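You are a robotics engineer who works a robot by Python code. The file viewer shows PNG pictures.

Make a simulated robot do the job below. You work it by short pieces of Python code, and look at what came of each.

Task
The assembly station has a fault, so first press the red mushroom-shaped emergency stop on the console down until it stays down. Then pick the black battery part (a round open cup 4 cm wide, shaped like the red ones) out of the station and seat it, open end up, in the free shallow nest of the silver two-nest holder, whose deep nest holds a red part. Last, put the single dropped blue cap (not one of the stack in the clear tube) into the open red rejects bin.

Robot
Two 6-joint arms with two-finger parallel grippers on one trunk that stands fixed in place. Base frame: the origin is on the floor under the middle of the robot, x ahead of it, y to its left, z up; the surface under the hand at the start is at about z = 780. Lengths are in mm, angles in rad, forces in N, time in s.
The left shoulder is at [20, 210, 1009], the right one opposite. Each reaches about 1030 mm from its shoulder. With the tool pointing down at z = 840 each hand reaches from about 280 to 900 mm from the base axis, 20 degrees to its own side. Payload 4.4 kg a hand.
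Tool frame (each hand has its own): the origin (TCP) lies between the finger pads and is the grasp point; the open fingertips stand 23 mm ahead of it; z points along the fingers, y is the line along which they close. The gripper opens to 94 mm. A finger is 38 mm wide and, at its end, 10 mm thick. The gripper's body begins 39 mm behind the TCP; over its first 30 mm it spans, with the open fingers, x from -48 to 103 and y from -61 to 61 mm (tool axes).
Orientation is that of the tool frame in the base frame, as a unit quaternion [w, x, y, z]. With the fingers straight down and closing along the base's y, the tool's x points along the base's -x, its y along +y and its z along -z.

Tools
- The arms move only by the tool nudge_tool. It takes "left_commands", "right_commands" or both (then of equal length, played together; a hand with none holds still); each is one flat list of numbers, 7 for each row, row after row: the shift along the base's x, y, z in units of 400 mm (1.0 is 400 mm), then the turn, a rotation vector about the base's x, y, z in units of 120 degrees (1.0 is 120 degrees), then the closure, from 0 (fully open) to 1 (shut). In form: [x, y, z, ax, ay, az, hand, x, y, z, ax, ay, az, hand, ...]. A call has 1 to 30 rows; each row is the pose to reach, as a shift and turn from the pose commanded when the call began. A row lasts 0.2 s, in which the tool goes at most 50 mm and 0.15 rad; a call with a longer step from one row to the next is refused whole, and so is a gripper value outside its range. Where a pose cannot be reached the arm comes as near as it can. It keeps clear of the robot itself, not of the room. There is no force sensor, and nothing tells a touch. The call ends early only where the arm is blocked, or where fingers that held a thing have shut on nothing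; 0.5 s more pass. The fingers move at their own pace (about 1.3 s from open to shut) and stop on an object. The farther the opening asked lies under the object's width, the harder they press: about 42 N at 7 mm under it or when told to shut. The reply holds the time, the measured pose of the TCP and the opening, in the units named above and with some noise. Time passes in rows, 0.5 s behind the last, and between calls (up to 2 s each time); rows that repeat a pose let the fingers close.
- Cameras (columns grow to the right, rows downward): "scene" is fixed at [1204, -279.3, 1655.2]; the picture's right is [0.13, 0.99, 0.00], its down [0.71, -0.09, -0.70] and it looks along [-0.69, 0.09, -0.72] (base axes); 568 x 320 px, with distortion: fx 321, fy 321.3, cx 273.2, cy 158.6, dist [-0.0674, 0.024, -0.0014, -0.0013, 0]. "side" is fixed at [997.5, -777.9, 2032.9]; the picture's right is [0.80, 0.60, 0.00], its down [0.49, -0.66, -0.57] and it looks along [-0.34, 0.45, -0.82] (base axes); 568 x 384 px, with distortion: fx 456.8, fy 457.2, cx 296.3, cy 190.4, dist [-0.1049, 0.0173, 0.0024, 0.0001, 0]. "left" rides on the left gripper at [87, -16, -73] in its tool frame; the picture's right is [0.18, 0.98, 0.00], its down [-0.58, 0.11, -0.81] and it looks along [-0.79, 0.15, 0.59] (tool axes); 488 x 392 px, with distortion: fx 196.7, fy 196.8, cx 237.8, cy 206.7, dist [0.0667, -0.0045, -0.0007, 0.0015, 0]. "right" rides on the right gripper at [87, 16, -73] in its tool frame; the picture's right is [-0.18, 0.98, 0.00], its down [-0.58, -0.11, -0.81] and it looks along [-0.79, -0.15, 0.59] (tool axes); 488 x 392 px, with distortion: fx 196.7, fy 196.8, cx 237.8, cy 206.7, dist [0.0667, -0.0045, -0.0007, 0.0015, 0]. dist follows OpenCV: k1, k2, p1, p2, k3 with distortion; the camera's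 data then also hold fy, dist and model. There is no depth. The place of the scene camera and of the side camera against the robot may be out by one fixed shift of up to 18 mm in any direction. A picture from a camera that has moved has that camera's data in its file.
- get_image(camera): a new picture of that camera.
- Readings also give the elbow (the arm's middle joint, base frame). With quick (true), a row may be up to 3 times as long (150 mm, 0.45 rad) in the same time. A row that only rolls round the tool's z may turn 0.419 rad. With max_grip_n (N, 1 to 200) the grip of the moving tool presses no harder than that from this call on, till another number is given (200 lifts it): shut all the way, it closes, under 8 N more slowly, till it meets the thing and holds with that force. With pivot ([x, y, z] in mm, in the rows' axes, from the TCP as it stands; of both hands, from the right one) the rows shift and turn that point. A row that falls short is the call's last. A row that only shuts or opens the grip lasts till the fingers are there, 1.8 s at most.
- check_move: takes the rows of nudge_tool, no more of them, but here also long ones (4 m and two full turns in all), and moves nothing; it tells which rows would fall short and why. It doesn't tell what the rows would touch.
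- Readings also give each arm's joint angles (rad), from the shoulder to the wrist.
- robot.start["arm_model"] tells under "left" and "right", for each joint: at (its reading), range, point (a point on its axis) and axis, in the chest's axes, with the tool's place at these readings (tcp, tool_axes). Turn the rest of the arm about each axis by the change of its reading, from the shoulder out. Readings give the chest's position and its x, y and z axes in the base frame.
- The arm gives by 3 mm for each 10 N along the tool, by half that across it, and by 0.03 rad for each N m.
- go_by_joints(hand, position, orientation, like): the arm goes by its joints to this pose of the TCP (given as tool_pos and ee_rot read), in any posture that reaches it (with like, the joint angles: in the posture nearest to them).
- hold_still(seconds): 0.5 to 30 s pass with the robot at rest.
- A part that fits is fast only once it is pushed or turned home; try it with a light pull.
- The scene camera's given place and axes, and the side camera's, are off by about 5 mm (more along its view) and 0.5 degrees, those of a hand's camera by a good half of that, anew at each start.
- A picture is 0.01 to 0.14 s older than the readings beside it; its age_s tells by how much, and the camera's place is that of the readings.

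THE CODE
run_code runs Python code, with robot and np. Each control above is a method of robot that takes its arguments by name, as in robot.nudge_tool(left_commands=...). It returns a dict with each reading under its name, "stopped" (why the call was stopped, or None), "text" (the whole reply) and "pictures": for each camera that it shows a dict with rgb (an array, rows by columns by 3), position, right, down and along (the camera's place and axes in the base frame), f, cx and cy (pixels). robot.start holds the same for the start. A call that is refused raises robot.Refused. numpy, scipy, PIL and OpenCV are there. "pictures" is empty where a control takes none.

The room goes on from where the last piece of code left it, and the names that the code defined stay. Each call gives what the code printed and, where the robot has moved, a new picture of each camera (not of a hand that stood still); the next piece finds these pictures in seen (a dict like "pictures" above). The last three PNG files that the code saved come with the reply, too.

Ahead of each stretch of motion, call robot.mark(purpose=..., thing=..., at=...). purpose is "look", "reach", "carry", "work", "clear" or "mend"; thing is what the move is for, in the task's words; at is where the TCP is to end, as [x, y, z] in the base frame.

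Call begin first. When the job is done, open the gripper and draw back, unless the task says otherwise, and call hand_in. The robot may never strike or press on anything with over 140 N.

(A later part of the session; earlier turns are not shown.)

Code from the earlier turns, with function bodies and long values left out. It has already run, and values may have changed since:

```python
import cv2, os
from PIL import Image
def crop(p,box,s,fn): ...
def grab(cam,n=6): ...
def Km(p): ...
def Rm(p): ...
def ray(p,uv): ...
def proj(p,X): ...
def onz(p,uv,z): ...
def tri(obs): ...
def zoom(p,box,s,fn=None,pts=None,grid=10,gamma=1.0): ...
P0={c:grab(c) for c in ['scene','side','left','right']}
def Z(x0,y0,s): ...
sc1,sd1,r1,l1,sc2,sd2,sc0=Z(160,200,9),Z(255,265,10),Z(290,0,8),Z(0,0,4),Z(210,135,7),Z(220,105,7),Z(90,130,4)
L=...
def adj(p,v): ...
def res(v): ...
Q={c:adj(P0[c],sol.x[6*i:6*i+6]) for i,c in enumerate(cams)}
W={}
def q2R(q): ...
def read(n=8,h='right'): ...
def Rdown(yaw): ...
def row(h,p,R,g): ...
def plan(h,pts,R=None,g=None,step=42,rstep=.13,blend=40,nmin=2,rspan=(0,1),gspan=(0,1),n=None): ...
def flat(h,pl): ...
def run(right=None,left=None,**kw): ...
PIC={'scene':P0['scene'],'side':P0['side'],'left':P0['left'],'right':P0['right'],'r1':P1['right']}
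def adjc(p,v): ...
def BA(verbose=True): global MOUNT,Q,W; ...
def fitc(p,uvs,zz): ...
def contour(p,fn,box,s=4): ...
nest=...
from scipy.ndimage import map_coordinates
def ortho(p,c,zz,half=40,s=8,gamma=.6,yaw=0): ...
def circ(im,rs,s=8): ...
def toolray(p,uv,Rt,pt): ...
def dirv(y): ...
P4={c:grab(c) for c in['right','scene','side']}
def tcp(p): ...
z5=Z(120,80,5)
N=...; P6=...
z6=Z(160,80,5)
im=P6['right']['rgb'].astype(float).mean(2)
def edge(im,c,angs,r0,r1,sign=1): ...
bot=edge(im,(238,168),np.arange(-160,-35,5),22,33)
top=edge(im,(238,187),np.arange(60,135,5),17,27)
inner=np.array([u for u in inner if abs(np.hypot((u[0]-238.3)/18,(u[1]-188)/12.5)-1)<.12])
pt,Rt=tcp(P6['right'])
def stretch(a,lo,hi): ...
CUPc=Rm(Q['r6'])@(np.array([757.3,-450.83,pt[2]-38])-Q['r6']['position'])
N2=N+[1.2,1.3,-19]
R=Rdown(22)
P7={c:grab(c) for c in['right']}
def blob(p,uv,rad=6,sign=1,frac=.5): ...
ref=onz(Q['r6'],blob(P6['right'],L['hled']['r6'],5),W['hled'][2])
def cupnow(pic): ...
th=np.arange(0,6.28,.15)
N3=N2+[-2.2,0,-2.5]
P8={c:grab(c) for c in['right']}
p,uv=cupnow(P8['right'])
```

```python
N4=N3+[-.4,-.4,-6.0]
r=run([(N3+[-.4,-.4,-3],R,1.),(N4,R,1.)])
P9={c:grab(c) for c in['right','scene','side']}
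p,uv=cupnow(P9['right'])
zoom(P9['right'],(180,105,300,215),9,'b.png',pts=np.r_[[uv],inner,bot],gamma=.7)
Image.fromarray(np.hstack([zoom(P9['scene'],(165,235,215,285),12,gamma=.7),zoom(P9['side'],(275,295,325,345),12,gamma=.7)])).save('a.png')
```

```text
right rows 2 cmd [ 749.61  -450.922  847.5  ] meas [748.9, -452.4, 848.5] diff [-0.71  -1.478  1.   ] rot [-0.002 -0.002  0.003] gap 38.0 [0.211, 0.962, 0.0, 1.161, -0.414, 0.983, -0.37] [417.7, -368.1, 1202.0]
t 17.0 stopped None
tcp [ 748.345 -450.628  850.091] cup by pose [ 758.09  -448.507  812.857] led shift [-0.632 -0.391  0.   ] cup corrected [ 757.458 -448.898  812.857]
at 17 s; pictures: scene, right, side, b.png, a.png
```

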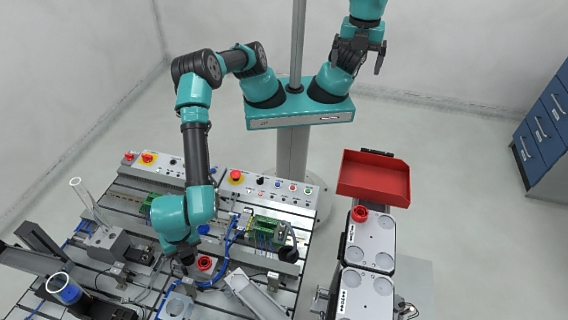

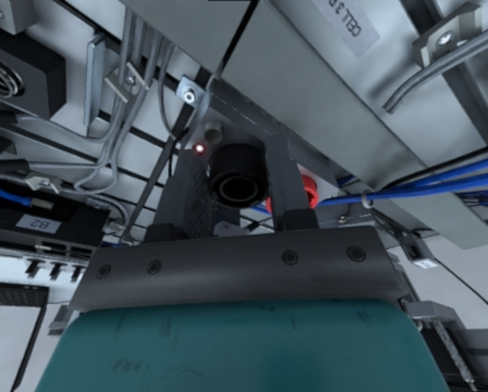

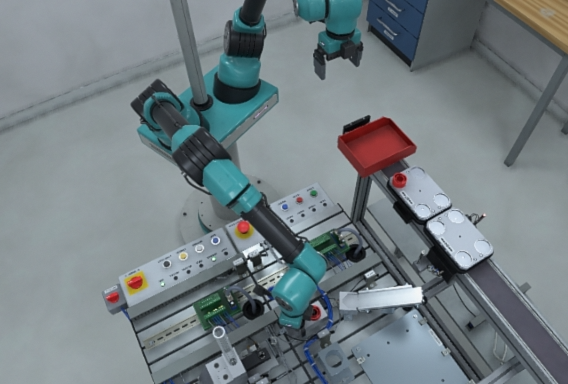

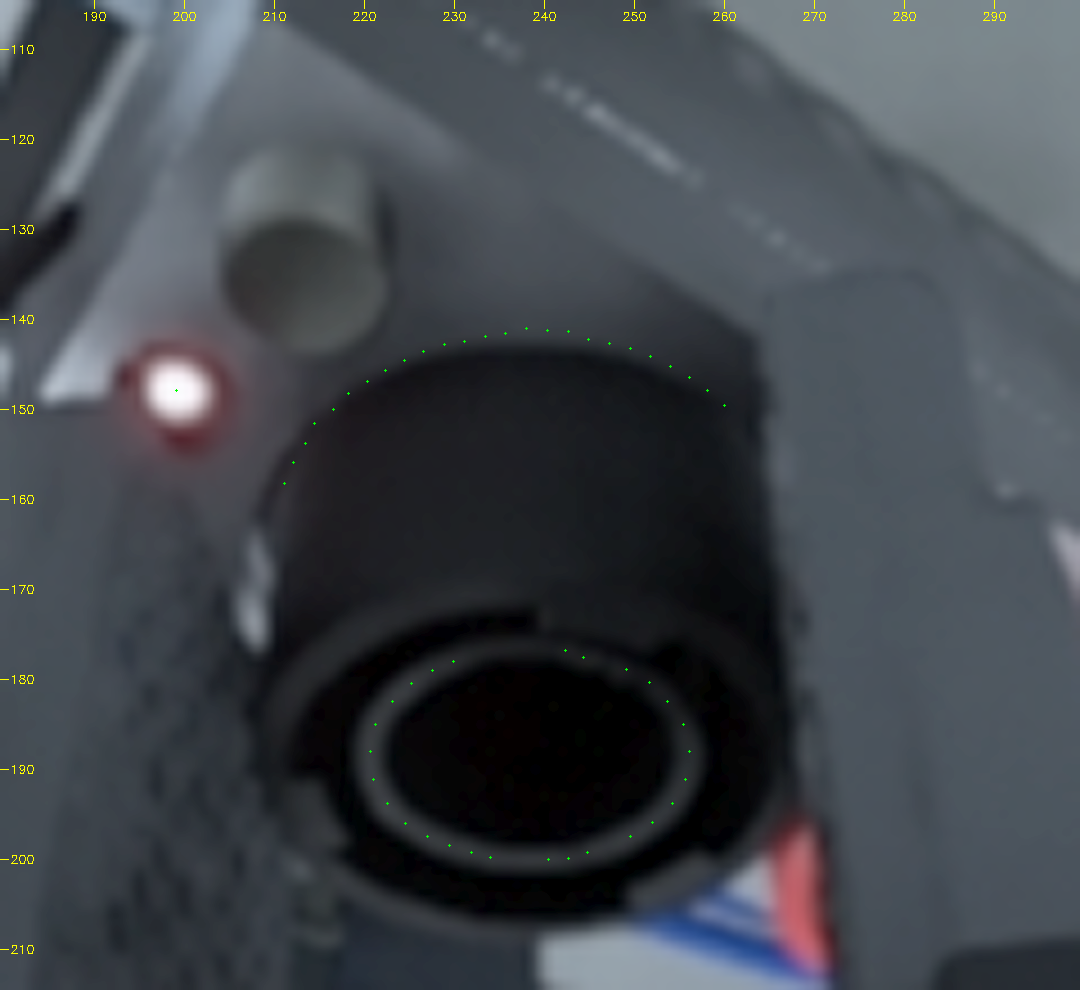

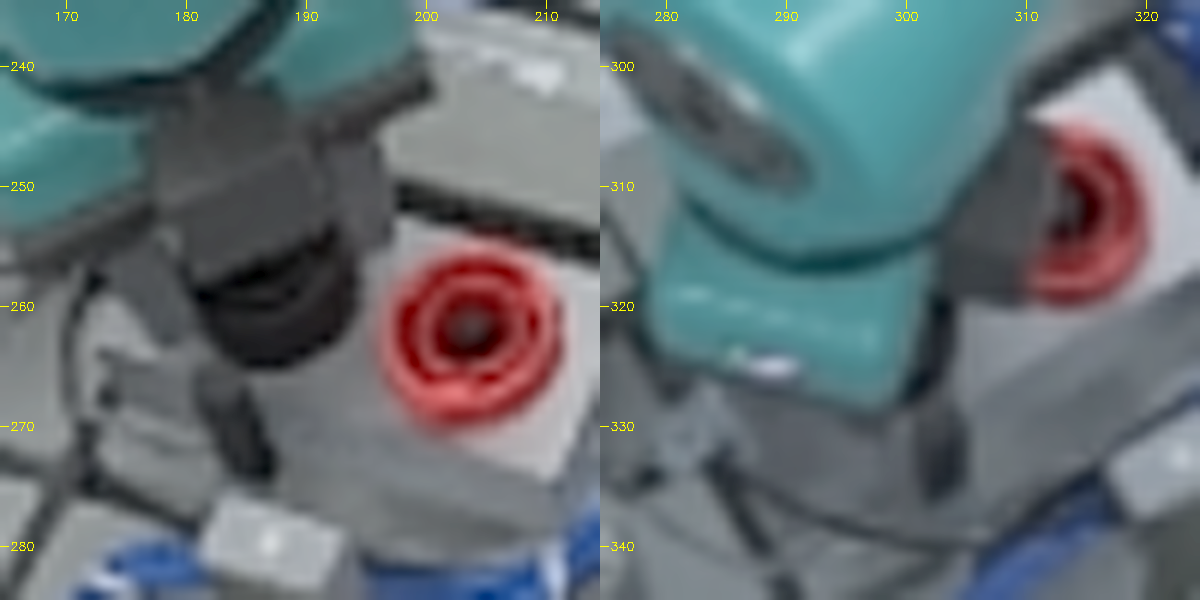

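```python
YA=-23.4;U=dirv(YA);V=dirv(YA+90);C=W['cap'].copy()
def uvz(X):d=X-C;return np.array([d@U,d@V,X[2]]).round(1)
def gridov(im,half,s,st=20):
    for a in range(-(half//st)*st,half,st):
        k=int((a+half)*s)
        cv2.putText(im,str(a),(k-10,14),0,.4,(255,255,0),1);cv2.putText(im,str(a),(2,k+4),0,.4,(255,255,0),1)
        for b in range(-(half//st)*st,half,st):cv2.circle(im,(k,int((b+half)*s)),1,(255,255,0),-1)
    return im
ims=[gridov(ortho(Q[c],C,778,130,3,.8,YA),130,3) for c in['scene','side','right','left']]
Image.fromarray(np.vstack([np.hstack(ims[:2]),np.hstack(ims[2:])])).save('a.png')
Image.fromarray(np.hstack([zoom(P0['scene'],(155,175,235,245),10,gamma=.8),zoom(P0['side'],(210,243,290,313),10,gamma=.8)])).save('b.png')
Image.fromarray(np.hstack([zoom(P0['left'],(0,40,120,130),7,gamma=.8),zoom(P0['right'],(250,0,370,90),7,gamma=.8)])).save('c.png')
```

```text
at 17 s; pictures: a.png, b.png, c.png
```

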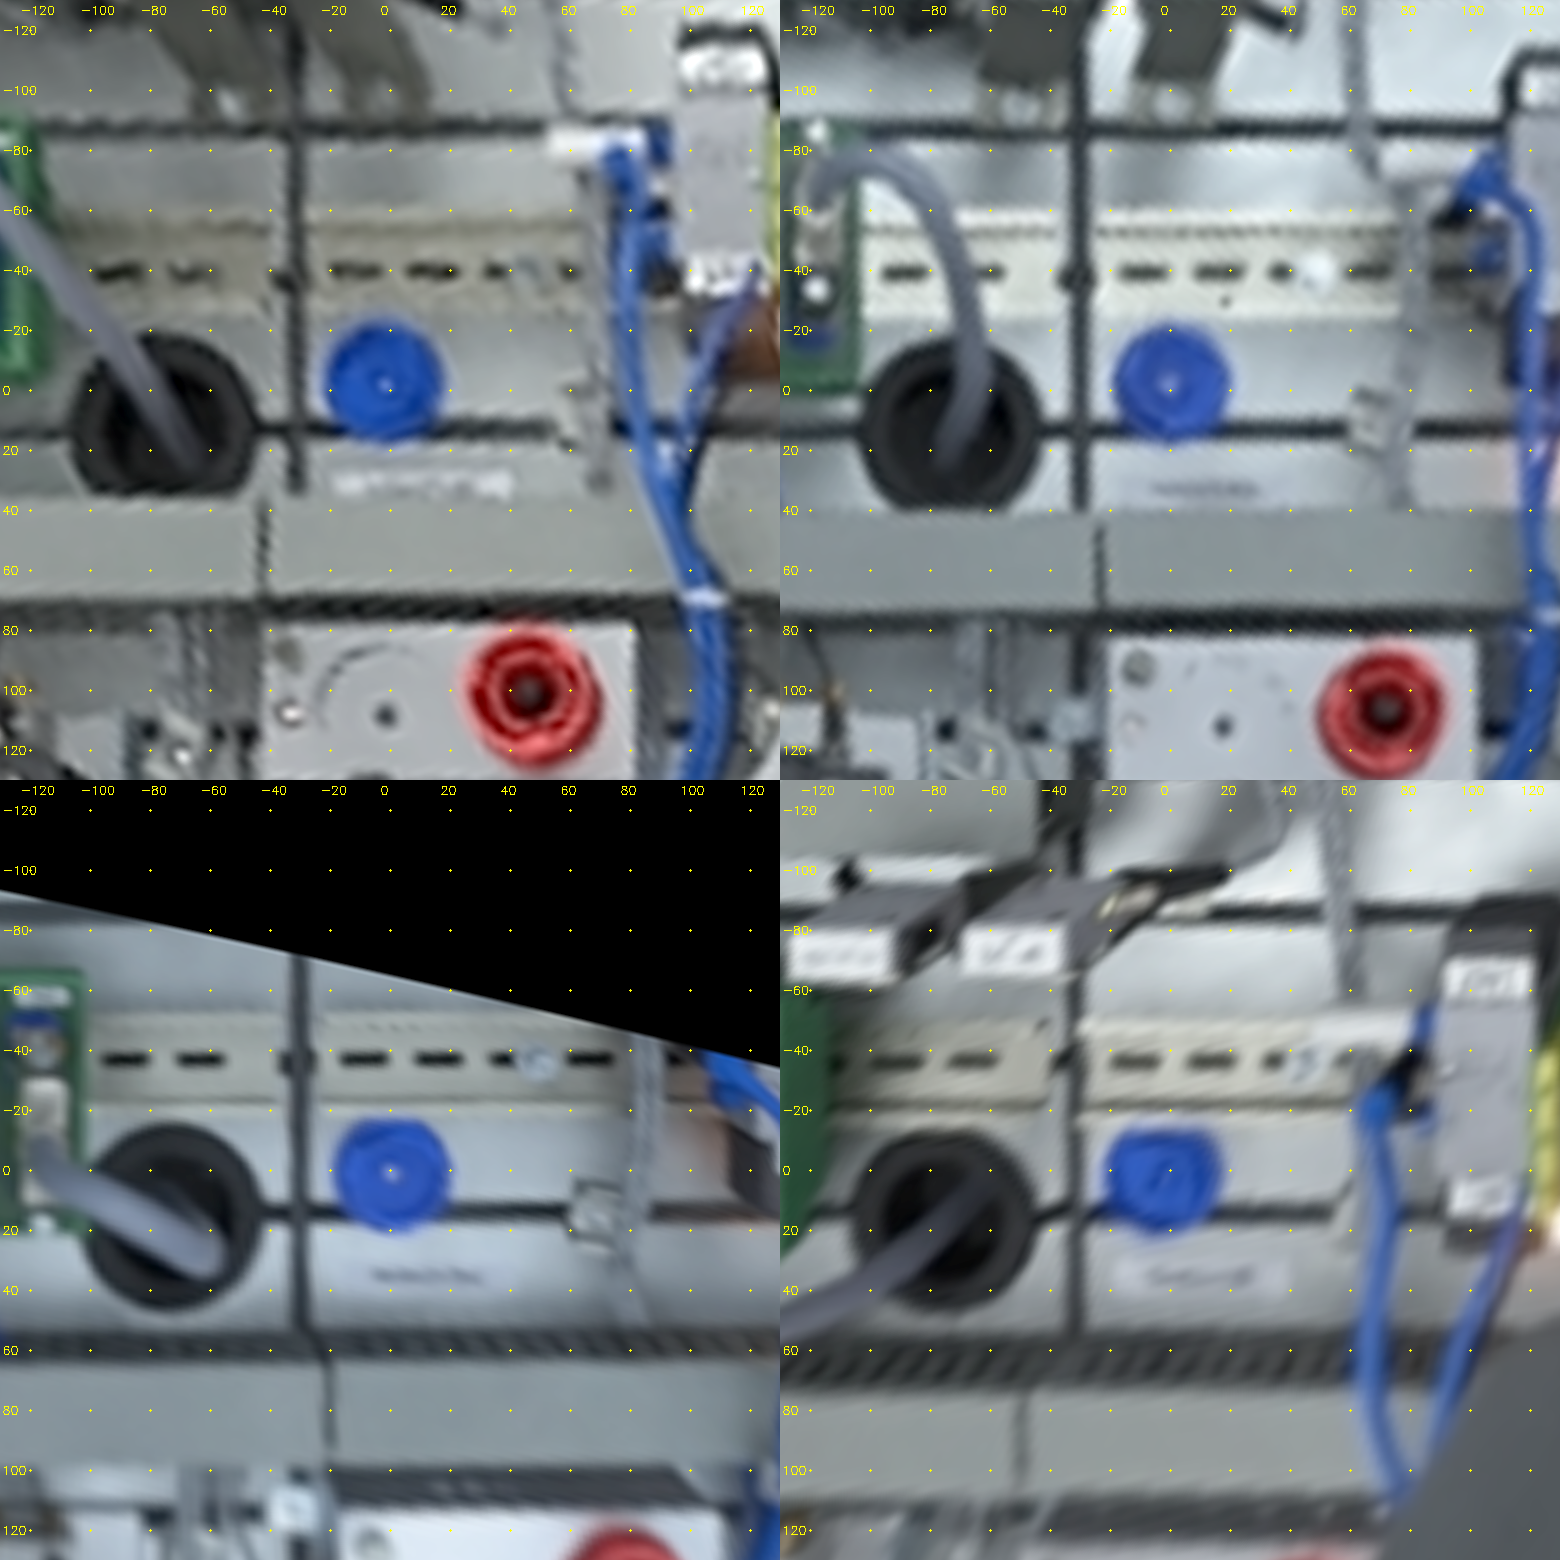

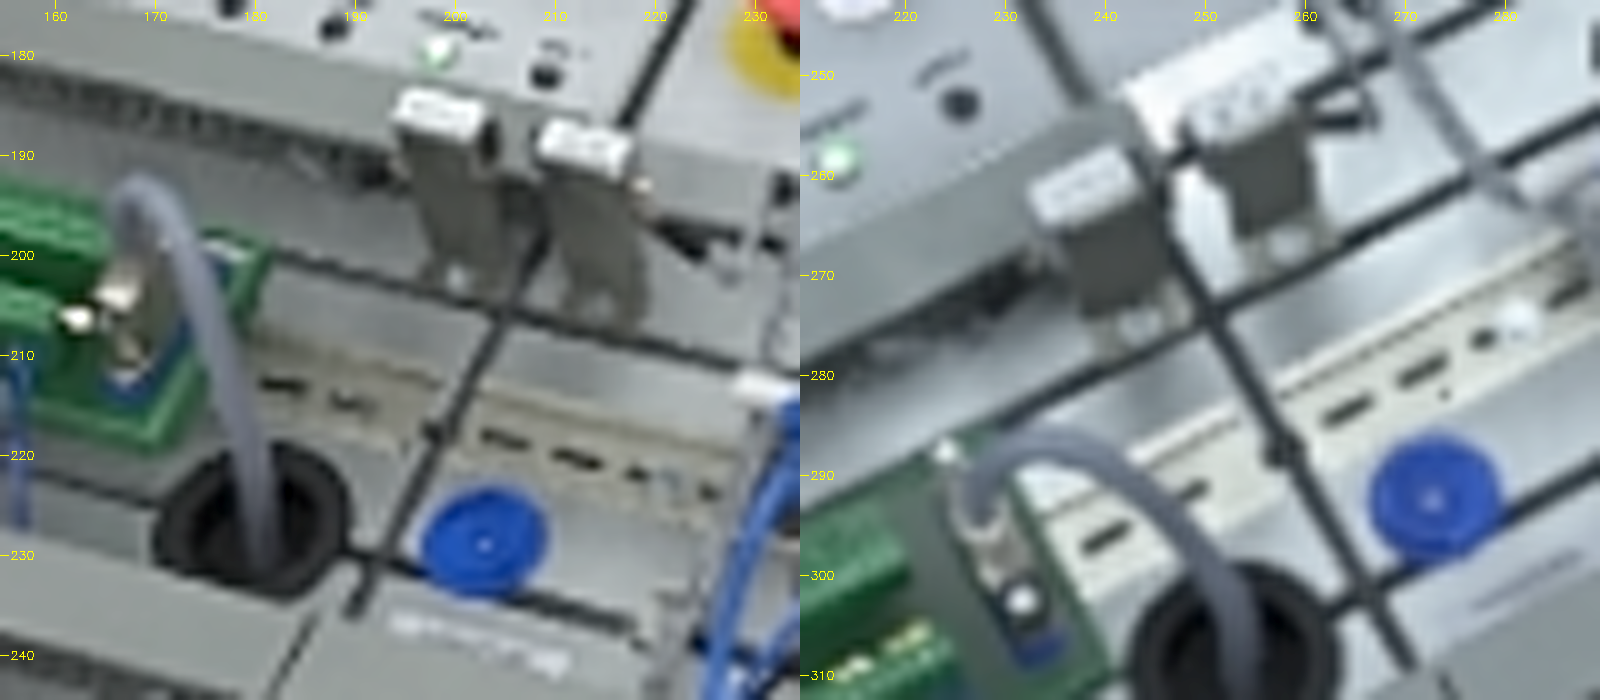

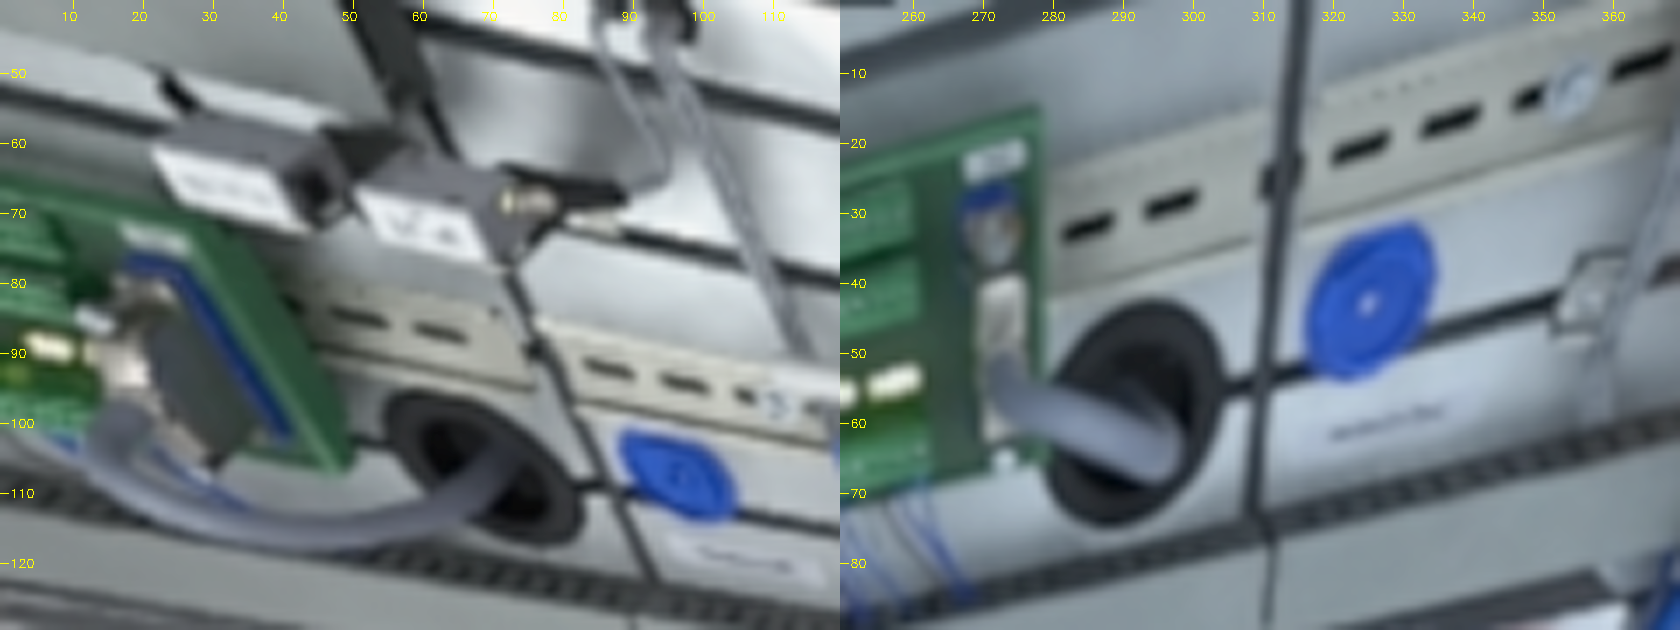

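```python
g=1-54/94
robot.mark(purpose='clear',thing='black battery part',at=[749.6,-450.9,900])
r=run([(N4+[0,0,.5],R,g)])
P10={c:grab(c) for c in['right']}
H=C+8*U+[1,1.5,0];H[2]=880
robot.mark(purpose='reach',thing='dropped blue cap',at=H.round(1).tolist())
r=run(plan('right',[N4+[0,0,70],H+[0,0,38],H],Rdown(YA),1-56/94,step=30,blend=28,rspan=(.18,.9)))
P11={c:grab(c) for c in['right','scene','side']}
zoom(P11['right'],(60,20,420,250),4,'a.png',grid=20,gamma=.8)
Image.fromarray(np.hstack([zoom(P11['scene'],(165,225,225,285),10,gamma=.7),zoom(P11['side'],(270,285,330,345),10,gamma=.7),zoom(P10['right'],(190,110,290,230),5,gamma=.7,pts=inner)])).save('b.png')
```

```text
right rows 1 cmd [ 749.61  -450.922  848.   ] meas [748.4, -452.6, 847.7] diff [-1.21  -1.678 -0.3  ] rot [ 0.    -0.002  0.   ] gap 53.7 [0.211, 0.962, 0.0, 1.162, -0.415, 0.981, -0.37] [420.2, -370.0, 1202.0]
t 17.5 stopped None
right rows 12 cmd [ 649.829 -413.726  880.   ] meas [650.9, -413.6, 878.1] diff [ 1.071  0.126 -1.9  ] rot [ 0.002 -0.    -0.002] gap 57.1 [0.178, 0.716, 0.0, 1.649, -0.501, 0.777, 0.595] [354.2, -374.8, 1295.2]
t 20.5 stopped None
at 21 s; pictures: scene, right, side, a.png, b.png
```

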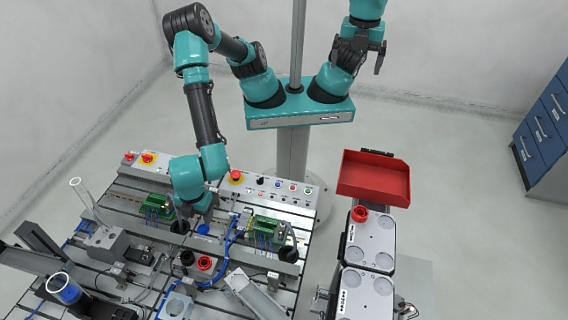

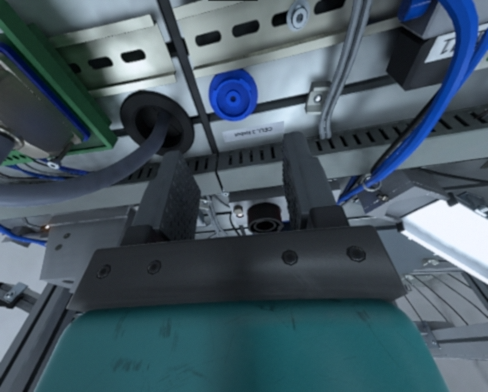

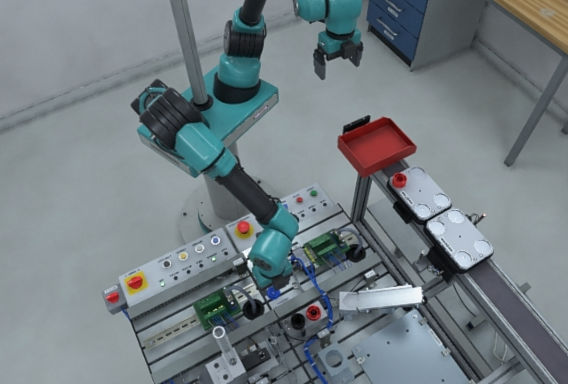

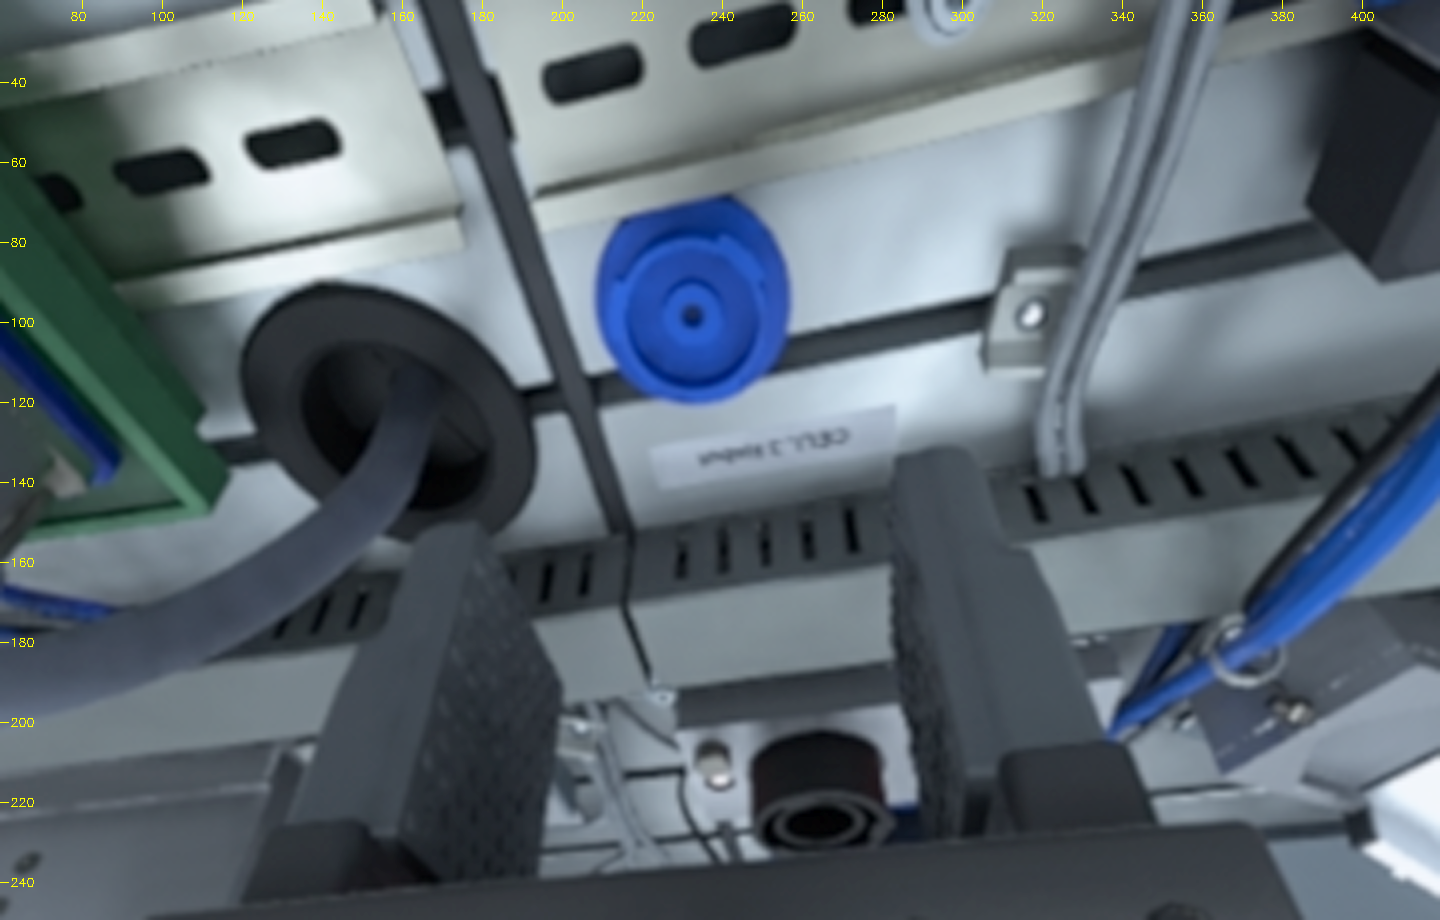

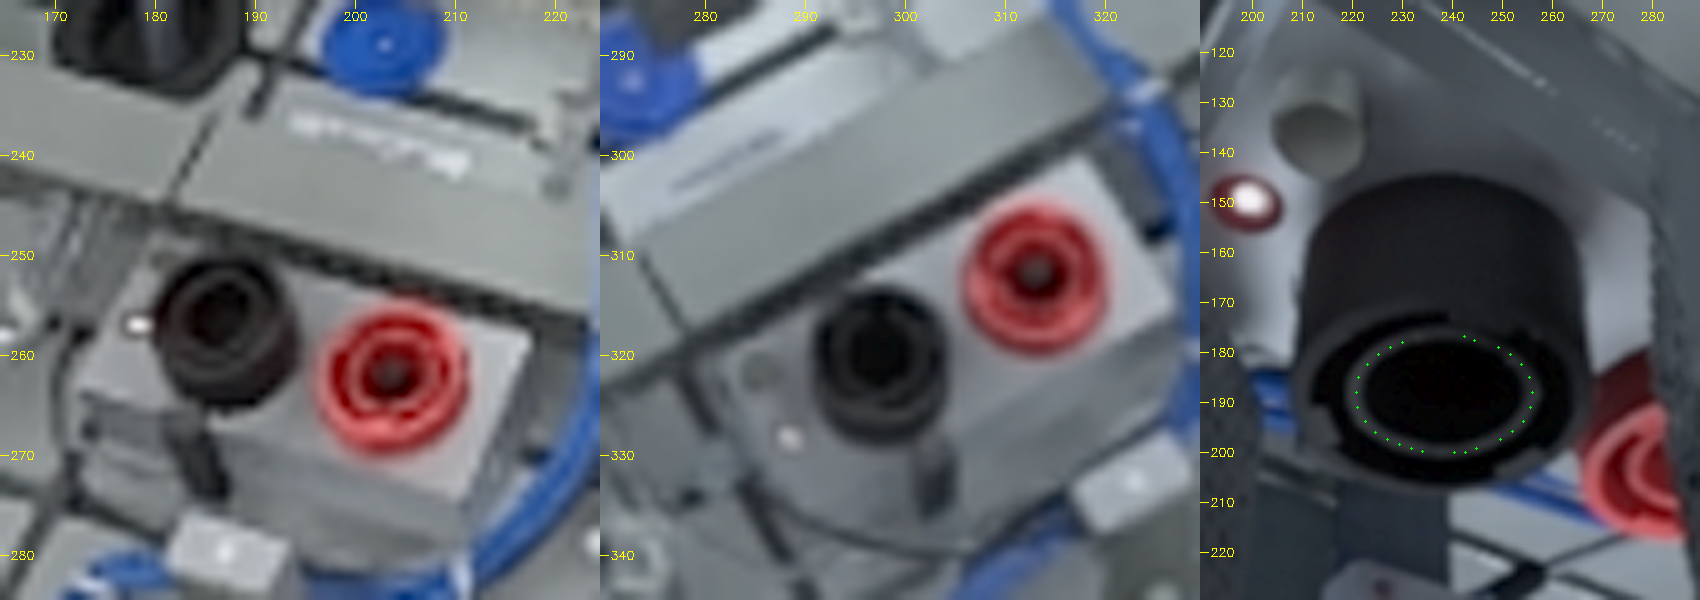

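```python
z11=Z(60,20,4)
PIC['r11']=P11['right']
def bl(c,uv,rad,sign=-1):return tuple(blob(PIC[c],uv,rad,sign))
L['slot1']=dict(r11=z11(593,73),right=bl('right',r1(275,171),5),side=bl('side',sd1(98,191),3.2),scene=bl('scene',sc1(411,174),3.2),left=bl('left',l1(347,371),4.5))
L['slot2']=dict(r11=z11(743,36),right=bl('right',r1(378,139),5),side=bl('side',sd1(171,152),3.2),scene=bl('scene',sc1(474,189),3.2),left=bl('left',l1(391,379),4.5))
zr=Z(250,0,7);zl=Z(0,40,7)
L['slot3']=dict(r11=z11(293,143),right=bl('right',zr(1172-840,207),5),left=bl('left',zl(440,335),4.5))
L['slot4']=dict(r11=z11(161,171),right=bl('right',zr(1088-840,229),5),left=bl('left',zl(360,319),4.5))
L['cross']=dict(r11=z11(573,393),right=r1(163,432),side=sd1(120,372),scene=sc1(285,284),left=zl(610,492))
L['label']=dict(r11=z11(773,447),right=r1(306,484),side=sd1(277,362),left=l1(427,481))
L['hled']['r11']=z11(719,778)
L['cup']=dict(r11=z11(818,824),scene=Z(165,225,10)(223,311),side=Z(270,285,10)(880-600,352))
BA(['slot1','slot2','slot3','slot4','cross','label','cap','hled','cup','nest'])
zoom(P11['right'],(195,55,275,130),12,'a.png',gamma=.8)
k=contour(P11['right'],lambda r,g,b:(b-r>75),(200,60,265,128))[::4];k=k[k[:,1]>79]
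for zz in(780,782,784):f=fitc(Q['r11'],k,zz);print(zz,f,uvz(np.r_[f[0][:2],zz]))
Image.fromarray(gridov(ortho(Q['r11'],C,782,60,8,.8,YA),60,8,10)).save('b.png')
print('rail edge',[uvz(onz(Q['r11'],z11(*a),787.5)) for a in[(622,217),(730,195),(460,248)]])
print('tcp',tcp(P11['right'])[0],tcp(Q['r11'])[0]-tcp(adjc(P11['right'],MOUNT))[0])
zs=Z(155,175,10);zd=Z(210,243,10)
print('sensA front corners',uvz(onz(Q['scene'],zs(540,150),848)),uvz(onz(Q['scene'],zs(622,172),848)),uvz(onz(Q['left'],zl(375,243),848)),uvz(onz(Q['left'],zl(495,265),848)))
```

```text
mount [ 1.098 -0.161  2.517 -0.001  0.003 -0.001]
scene [ 3.308  6.51   5.189  0.008 -0.002 -0.01 ]
side [ 1.844  2.878  5.884 -0.002 -0.001 -0.002]
left [-2.076 -0.016  1.175 -0.001 -0.     0.   ]
right [ 0.006  0.082 -0.001  0.     0.    -0.   ]
r1 [ 0.031  0.184 -0.049  0.    -0.     0.   ]
r3 [ 0.098 -0.179 -0.171  0.    -0.001 -0.001]
r6 [-0.067  0.69  -0.765  0.001  0.001  0.001]
r4 [-0.067 -0.234  0.093 -0.001 -0.     0.   ]
r11 [ 0.074 -0.428  0.897 -0.002 -0.     0.   ]
cap [ 642.5 -411.4  780.6] {'scene': (0.0, 0.1), 'side': (0.3, 0.1), 'right': (0.2, 0.0), 'left': (-0.5, -0.1)}
nest [ 759.2 -448.3  810.3] {'scene': (0.2, 0.1), 'side': (-0.1, 0.1), 'right': (0.1, 0.0), 'left': (0.0, 0.2), 'r3': (-0.0, -0.1)}
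hled [ 748.6 -476.1  813.4] {'r3': (-0.0, -0.0), 'scene': (-0.1, 0.4), 'side': (0.1, 0.0), 'right': (-0.3, -0.0), 'r6': (0.2, 0.0), 'r11': (-0.2, 0.1)}
slot1 [ 604.1 -405.   780.5] {'r11': (-0.0, 0.0), 'right': (0.0, -0.1), 'side': (-0.0, -0.0), 'scene': (0.3, 0.1), 'left': (0.0, 0.0)}
slot2 [ 614.1 -382.1  780.3] {'r11': (0.0, -0.0), 'right': (0.1, 0.0), 'side': (-0.1, 0.2), 'scene': (-0.1, -0.0), 'left': (-0.0, 0.1)}
slot3 [ 582.8 -455.2  779.7] {'r11': (0.0, -0.0), 'right': (-0.1, -0.1), 'left': (-0.0, 0.2)}
slot4 [ 572.9 -478.3  780.6] {'r11': (-0.1, 0.1), 'right': (0.1, 0.0), 'left': (3.0, -1.3)}
cross [ 643.1 -445.2  778.6] {'r11': (0.2, -0.0), 'right': (-0.2, 0.4), 'side': (-0.5, 0.1), 'scene': (1.1, -0.5), 'left': (-0.1, -0.2)}
label [ 679.2 -414.1  779.7] {'r11': (-0.0, 0.0), 'right': (-0.1, -0.1), 'side': (0.3, -0.0), 'left': (-0.1, 0.0)}
cup [ 758.1 -448.   834.3] {'r11': (0.1, -0.0), 'scene': (-0.4, 0.0), 'side': (-0.1, -0.1)}
780 (array([ 643.27 , -412.472,   20.193]), np.float64(0.12696323546861393)) [  1.8   0.3 780. ]
782 (array([ 642.507, -411.904,   19.955]), np.float64(0.1254692373387934)) [  0.9   0.5 782. ]
784 (array([ 641.744, -411.335,   19.718]), np.float64(0.1239752836750303)) [ -0.    0.8 784. ]
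rail edge [array([-19.5,  -8.1, 787.5]), array([-19.2,  11.5, 787.5]), array([-19.9, -38.8, 787.5])]
tcp [ 650.41  -412.317  878.056] [ 0.109 -0.551  1.014]
sensA front corners [-104.   -15.2  848. ] [-103.    13.7  848. ] [-101.   -18.8  848. ] [-102.3   13.2  848. ]
at 21 s; pictures: a.png, b.png
```

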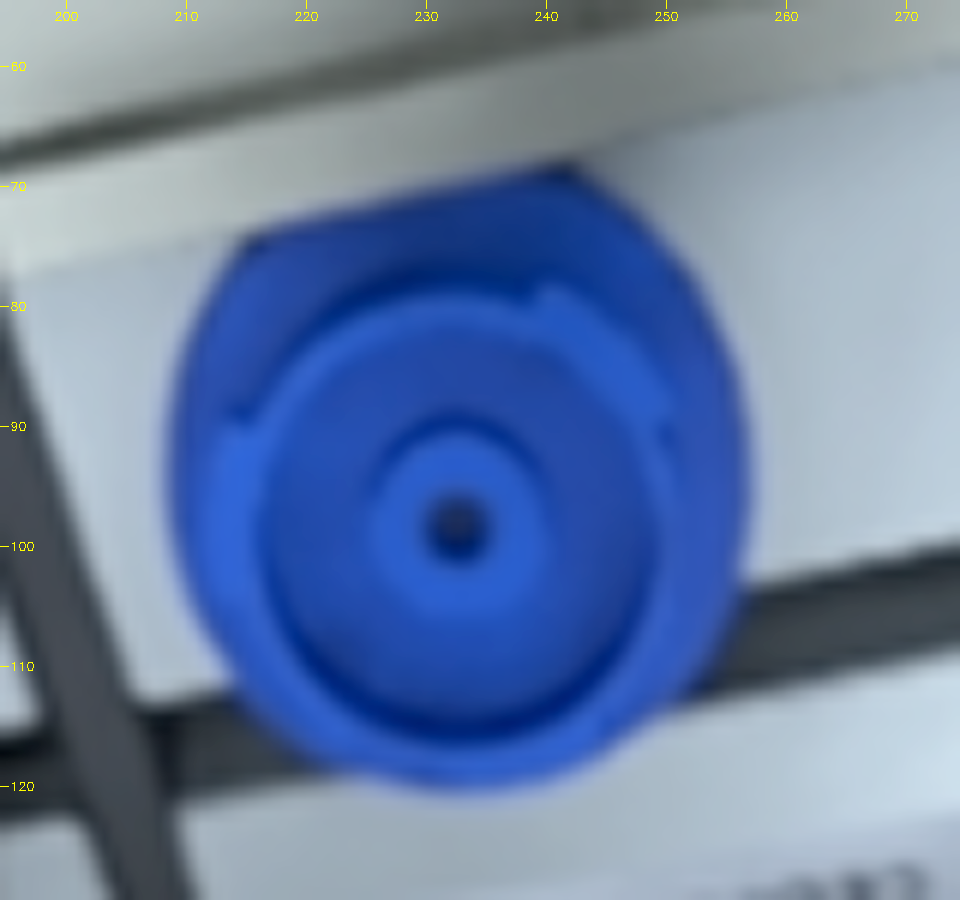

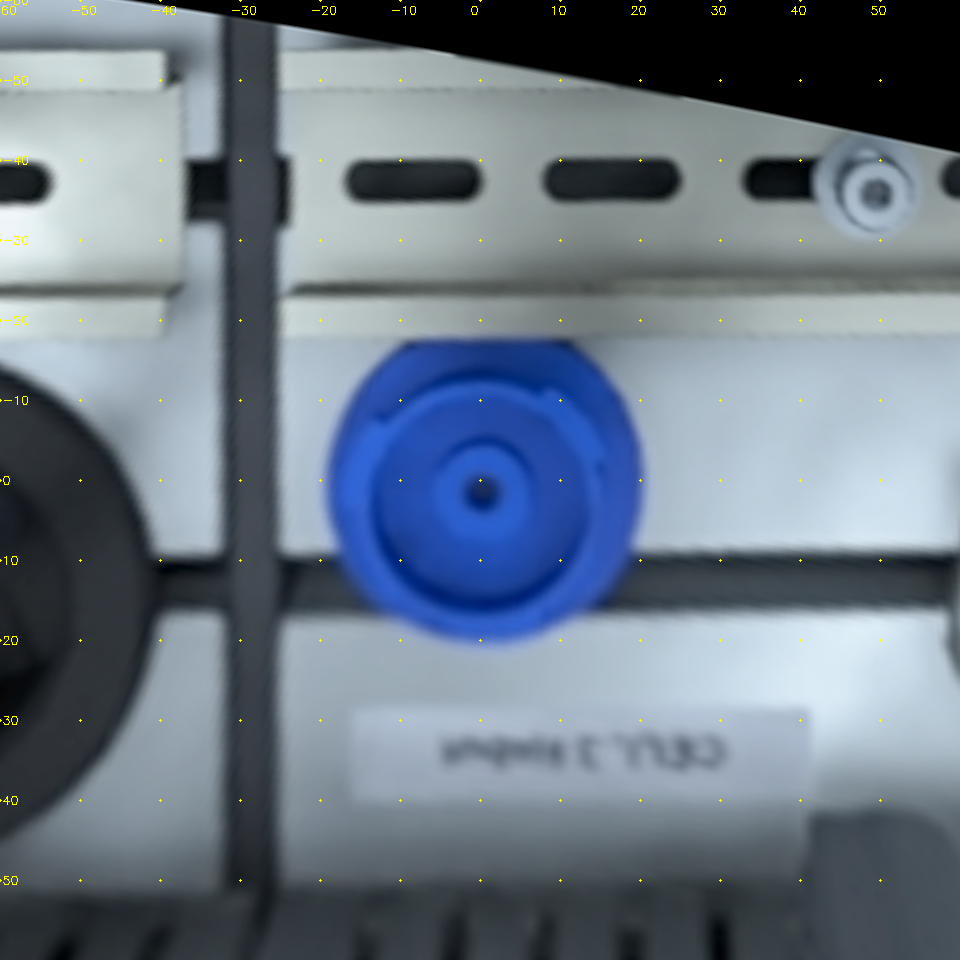

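```python
def dens(pts,f,n=20):
    pts=np.array([f(*a) for a in pts]);t=np.linspace(0,len(pts)-1,n*len(pts))
    return np.c_[np.interp(t,range(len(pts)),pts[:,0]),np.interp(t,range(len(pts)),pts[:,1])]
cl=dens([(510,450),(470,495),(400,523),(300,533),(200,515),(130,480),(105,445)],zl)
cs=dens([(263,560),(255,480),(230,380),(200,290),(165,210),(135,187)],zs)
cd=dens([(440,670),(437,600),(400,530),(340,470),(270,440),(210,445),(180,480)],zd)
for a in[(415,385),(395,460),(350,520),(280,575),(200,630),(100,665),(0,690)]:
    out=[]
    for c,cur in(('left',cl),('scene',cs),('side',cd)):
        T=[tri([(Q['r11'],z11(*a)),(Q[c],u)])[0] for u in cur]
        e=[np.linalg.norm(proj(Q[c],X)[0]-u) for X,u in zip(T,cur)]
        out.append((uvz(T[int(np.argmin(e))]),round(min(e),1)))
    print(a,out)
p1=adjc(P6['right'],MOUNT);pt1,Rt1=tcp(P6['right'])
print('finger centre',Rt1.inv().apply(p1['position']+Rm(p1).T@CUPc-pt1))
for uv in[(68,307),(97,250),(375,226),(407,294),(70,325),(400,312)]:
    o,d=toolray(p1,uv,Rt1,pt1);print(uv,o+d*(30-o[0])/d[0])
```

```text
(415, 385) [(array([-77.4,  19.4, 951. ]), np.float64(0.0)), (array([ 15.7, -73. , 760.6]), np.float64(0.1)), (array([ 12.9, -70.3, 766.1]), np.float64(0.0))]
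(395, 460) [(array([-77.7,  19.7, 951.3]), np.float64(0.0)), (array([ 13.6, -68.6, 795.3]), np.float64(0.0)), (array([ 13.7, -68.7, 795.2]), np.float64(0.0))]
(350, 520) [(array([-39.9, -19. , 894.7]), np.float64(0.0)), (array([  9.1, -69.1, 821.4]), np.float64(0.1)), (array([  7.4, -67.4, 823.9]), np.float64(0.0))]
(280, 575) [(array([-134. ,   84.1, 1026.2]), np.float64(0.0)), (array([  3. , -72.1, 843.4]), np.float64(0.1)), (array([  0.4, -69.5, 846.8]), np.float64(0.1))]
(200, 630) [(array([-90. ,  35.5, 965.6]), np.float64(0.0)), (array([ -2. , -76.1, 860.9]), np.float64(0.1)), (array([ -3.6, -74.1, 862.8]), np.float64(0.0))]
(100, 665) [(array([-80.7,  24.5, 954.3]), np.float64(0.0)), (array([ -8.4, -81.4, 873.2]), np.float64(0.0)), (array([-10.4, -78.6, 875.4]), np.float64(0.1))]
(0, 690) [(array([-78.1,  20.9, 951.4]), np.float64(0.0)), (array([-13.5, -86.9, 881.3]), np.float64(0.1)), (array([-14.9, -84.6, 882.7]), np.float64(0.1))]
finger centre [-10.756  -1.249  37.369]
(68, 307) [ 30.    -44.024 -59.249]
(97, 250) [ 30.    -43.525 -41.948]
(375, 226) [ 30.     45.013 -41.993]
(407, 294) [ 30.     44.526 -59.563]
(70, 325) [ 30.    -40.676 -63.754]
(400, 312) [ 30.     41.559 -63.107]
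at 21 s; pictures: none, as the robot has not moved
```

```python
R=Rdown(YA)
K=H.copy();K[2]=805
robot.mark(purpose='reach',thing='dropped blue cap',at=K.round(1).tolist())
r=run([(np.r_[K[:2],zz],R,1-51/94) for zz in(873,856,837,822,812,807,805)])
P12={c:grab(c) for c in['right','scene','side']}
p=adjc(P12['right'],MOUNT);print(tcp(P12['right'])[0],uvz(tcp(P12['right'])[0]))
zoom(P12['right'],(120,70,360,230),6,'a.png',grid=20,gamma=.7,pts=np.r_[proj(p,[W['slot1'],W['slot2'],W['slot3'],W['label']]),proj(p,np.c_[642.5+20*np.cos(th),-411.9+20*np.sin(th),782+0*th])])
Image.fromarray(np.hstack([zoom(P12['scene'],(155,175,235,245),10,gamma=.8),zoom(P12['side'],(230,243,310,313),10,gamma=.8)])).save('b.png')
```

```text
right rows 7 cmd [ 649.829 -413.726  805.   ] meas [650.9, -414.0, 805.9] diff [ 1.071 -0.274  0.9  ] rot [ 0.002 -0.    -0.002] gap 50.8 [0.22, 0.819, 0.0, 1.665, -0.576, 0.66, 0.651] [380.2, -382.7, 1253.0]
t 22.2 stopped None
[ 651.504 -412.435  804.895] [  9.3   3.6 804.9]
at 22 s; pictures: scene, right, side, a.png, b.png
```

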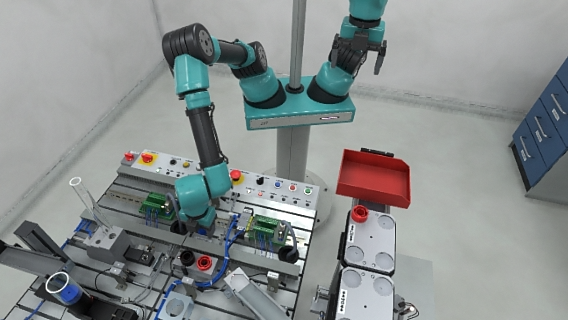

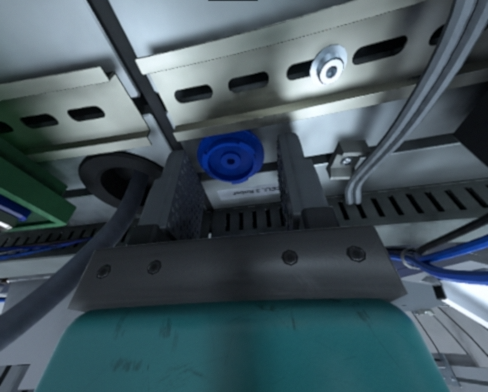

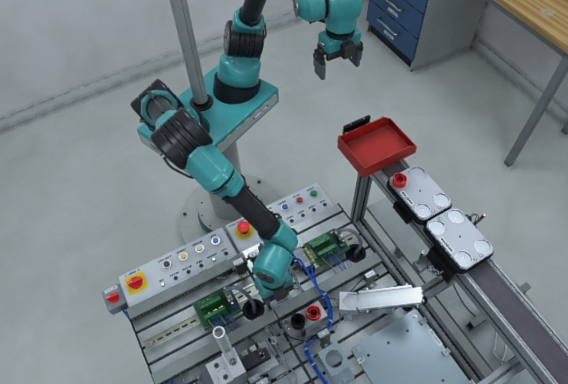

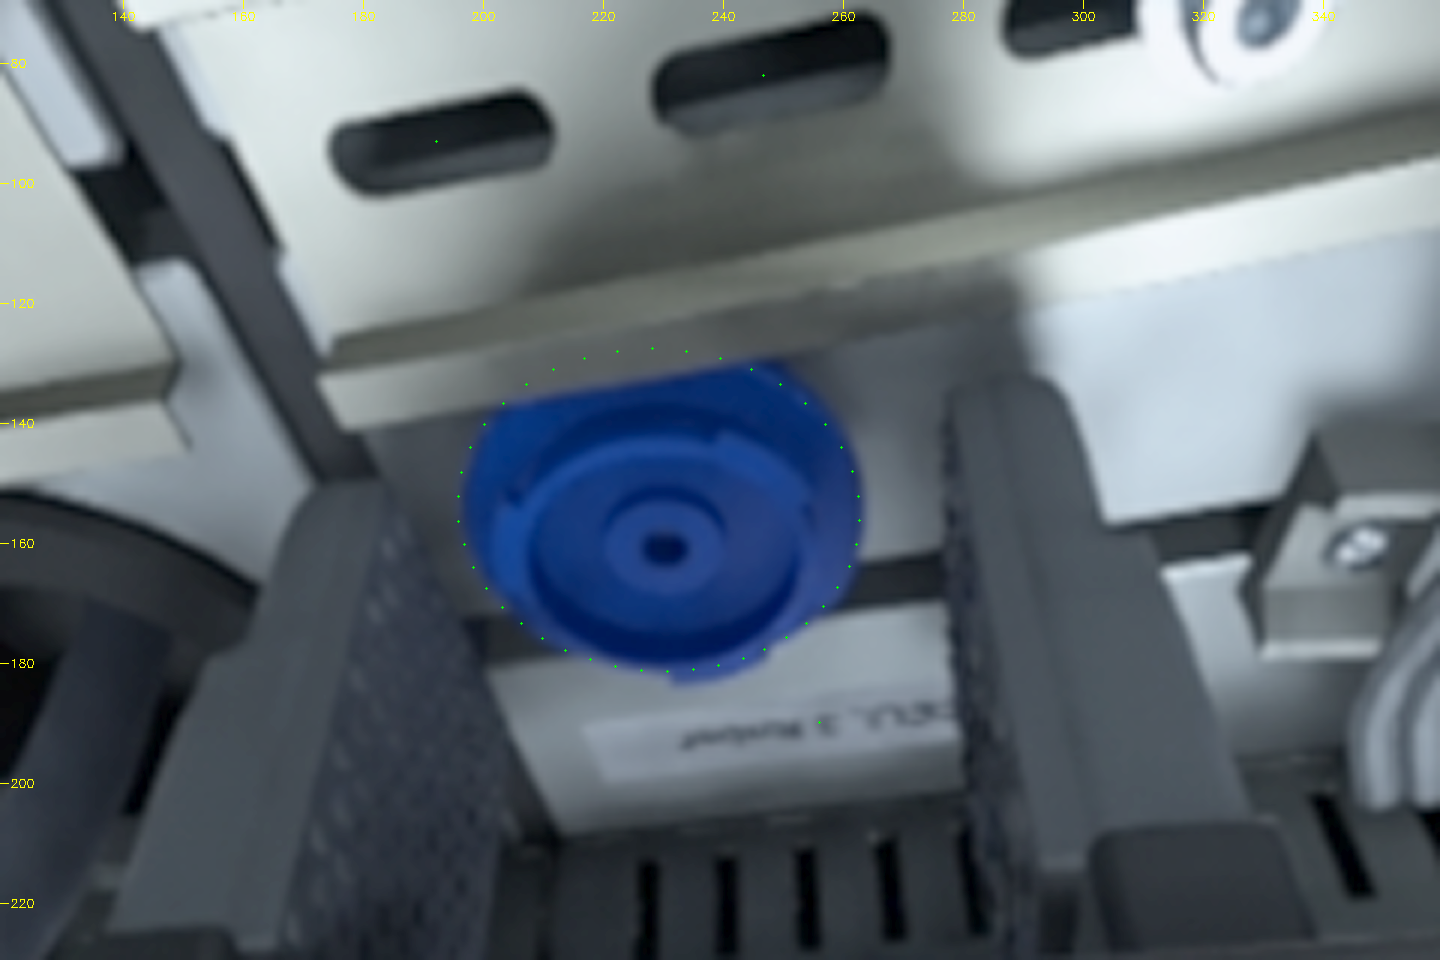

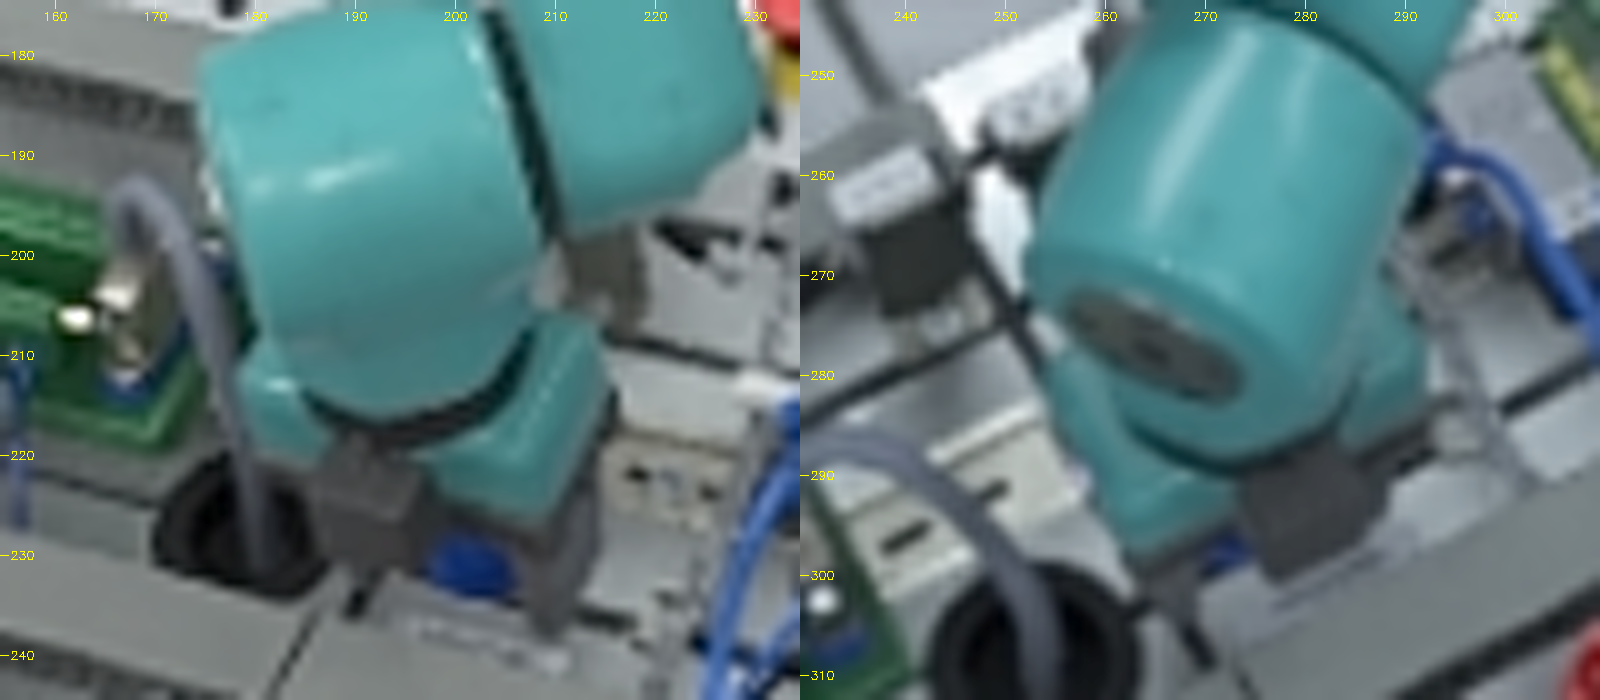

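```python
K2=K-1.2*V-2*U+[0,0,-2.2]
r=run([(K2,R,1-51/94),(K2,R,1.)],max_grip_n=18)
P13={c:grab(c) for c in['right']}
p=adjc(P13['right'],MOUNT);print(tcp(P13['right'])[0],uvz(tcp(P13['right'])[0]))
zoom(P13['right'],(120,70,360,230),6,'a.png',grid=20,gamma=.7,pts=np.r_[proj(p,[W['slot1'],W['slot2'],W['slot3'],W['label']])])
print([W[k] for k in['bin1','bin2','bin3','bin4','binb2']])
print('floor corner',tri([(Q['scene'],sc2(938,172)),(Q['side'],sd2(835,285))]),tri([(Q['scene'],sc2(1385,262)),(Q['side'],sd2(1183,135))]))
```

```text
right rows 2 cmd [ 647.517 -414.033  802.8  ] meas [647.9, -413.8, 803.8] diff [0.383 0.233 1.   ] rot [-0.    -0.002 -0.004] gap 38.6 [0.222, 0.819, 0.0, 1.672, -0.581, 0.654, 0.654] [381.3, -385.3, 1252.8]
t 23.4 stopped None
[ 649.238 -414.326  802.819] [  8.    1.  802.8]
[array([550.417,  37.999, 990.674]), array([676.254, -15.901, 990.583]), array([617.324, 192.678, 991.938]), array([742.818, 139.887, 991.089]), array([677.164, -16.254, 942.057])]
floor corner (array([551.831,  44.841, 943.866]), [array([-0. ,  0.1]), array([ 0., -0.])]) (array([628.892, 224.086, 940.698]), [array([-0.5,  0.5]), array([ 0.1, -0.6])])
at 23 s; pictures: scene, right, side, a.png
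```

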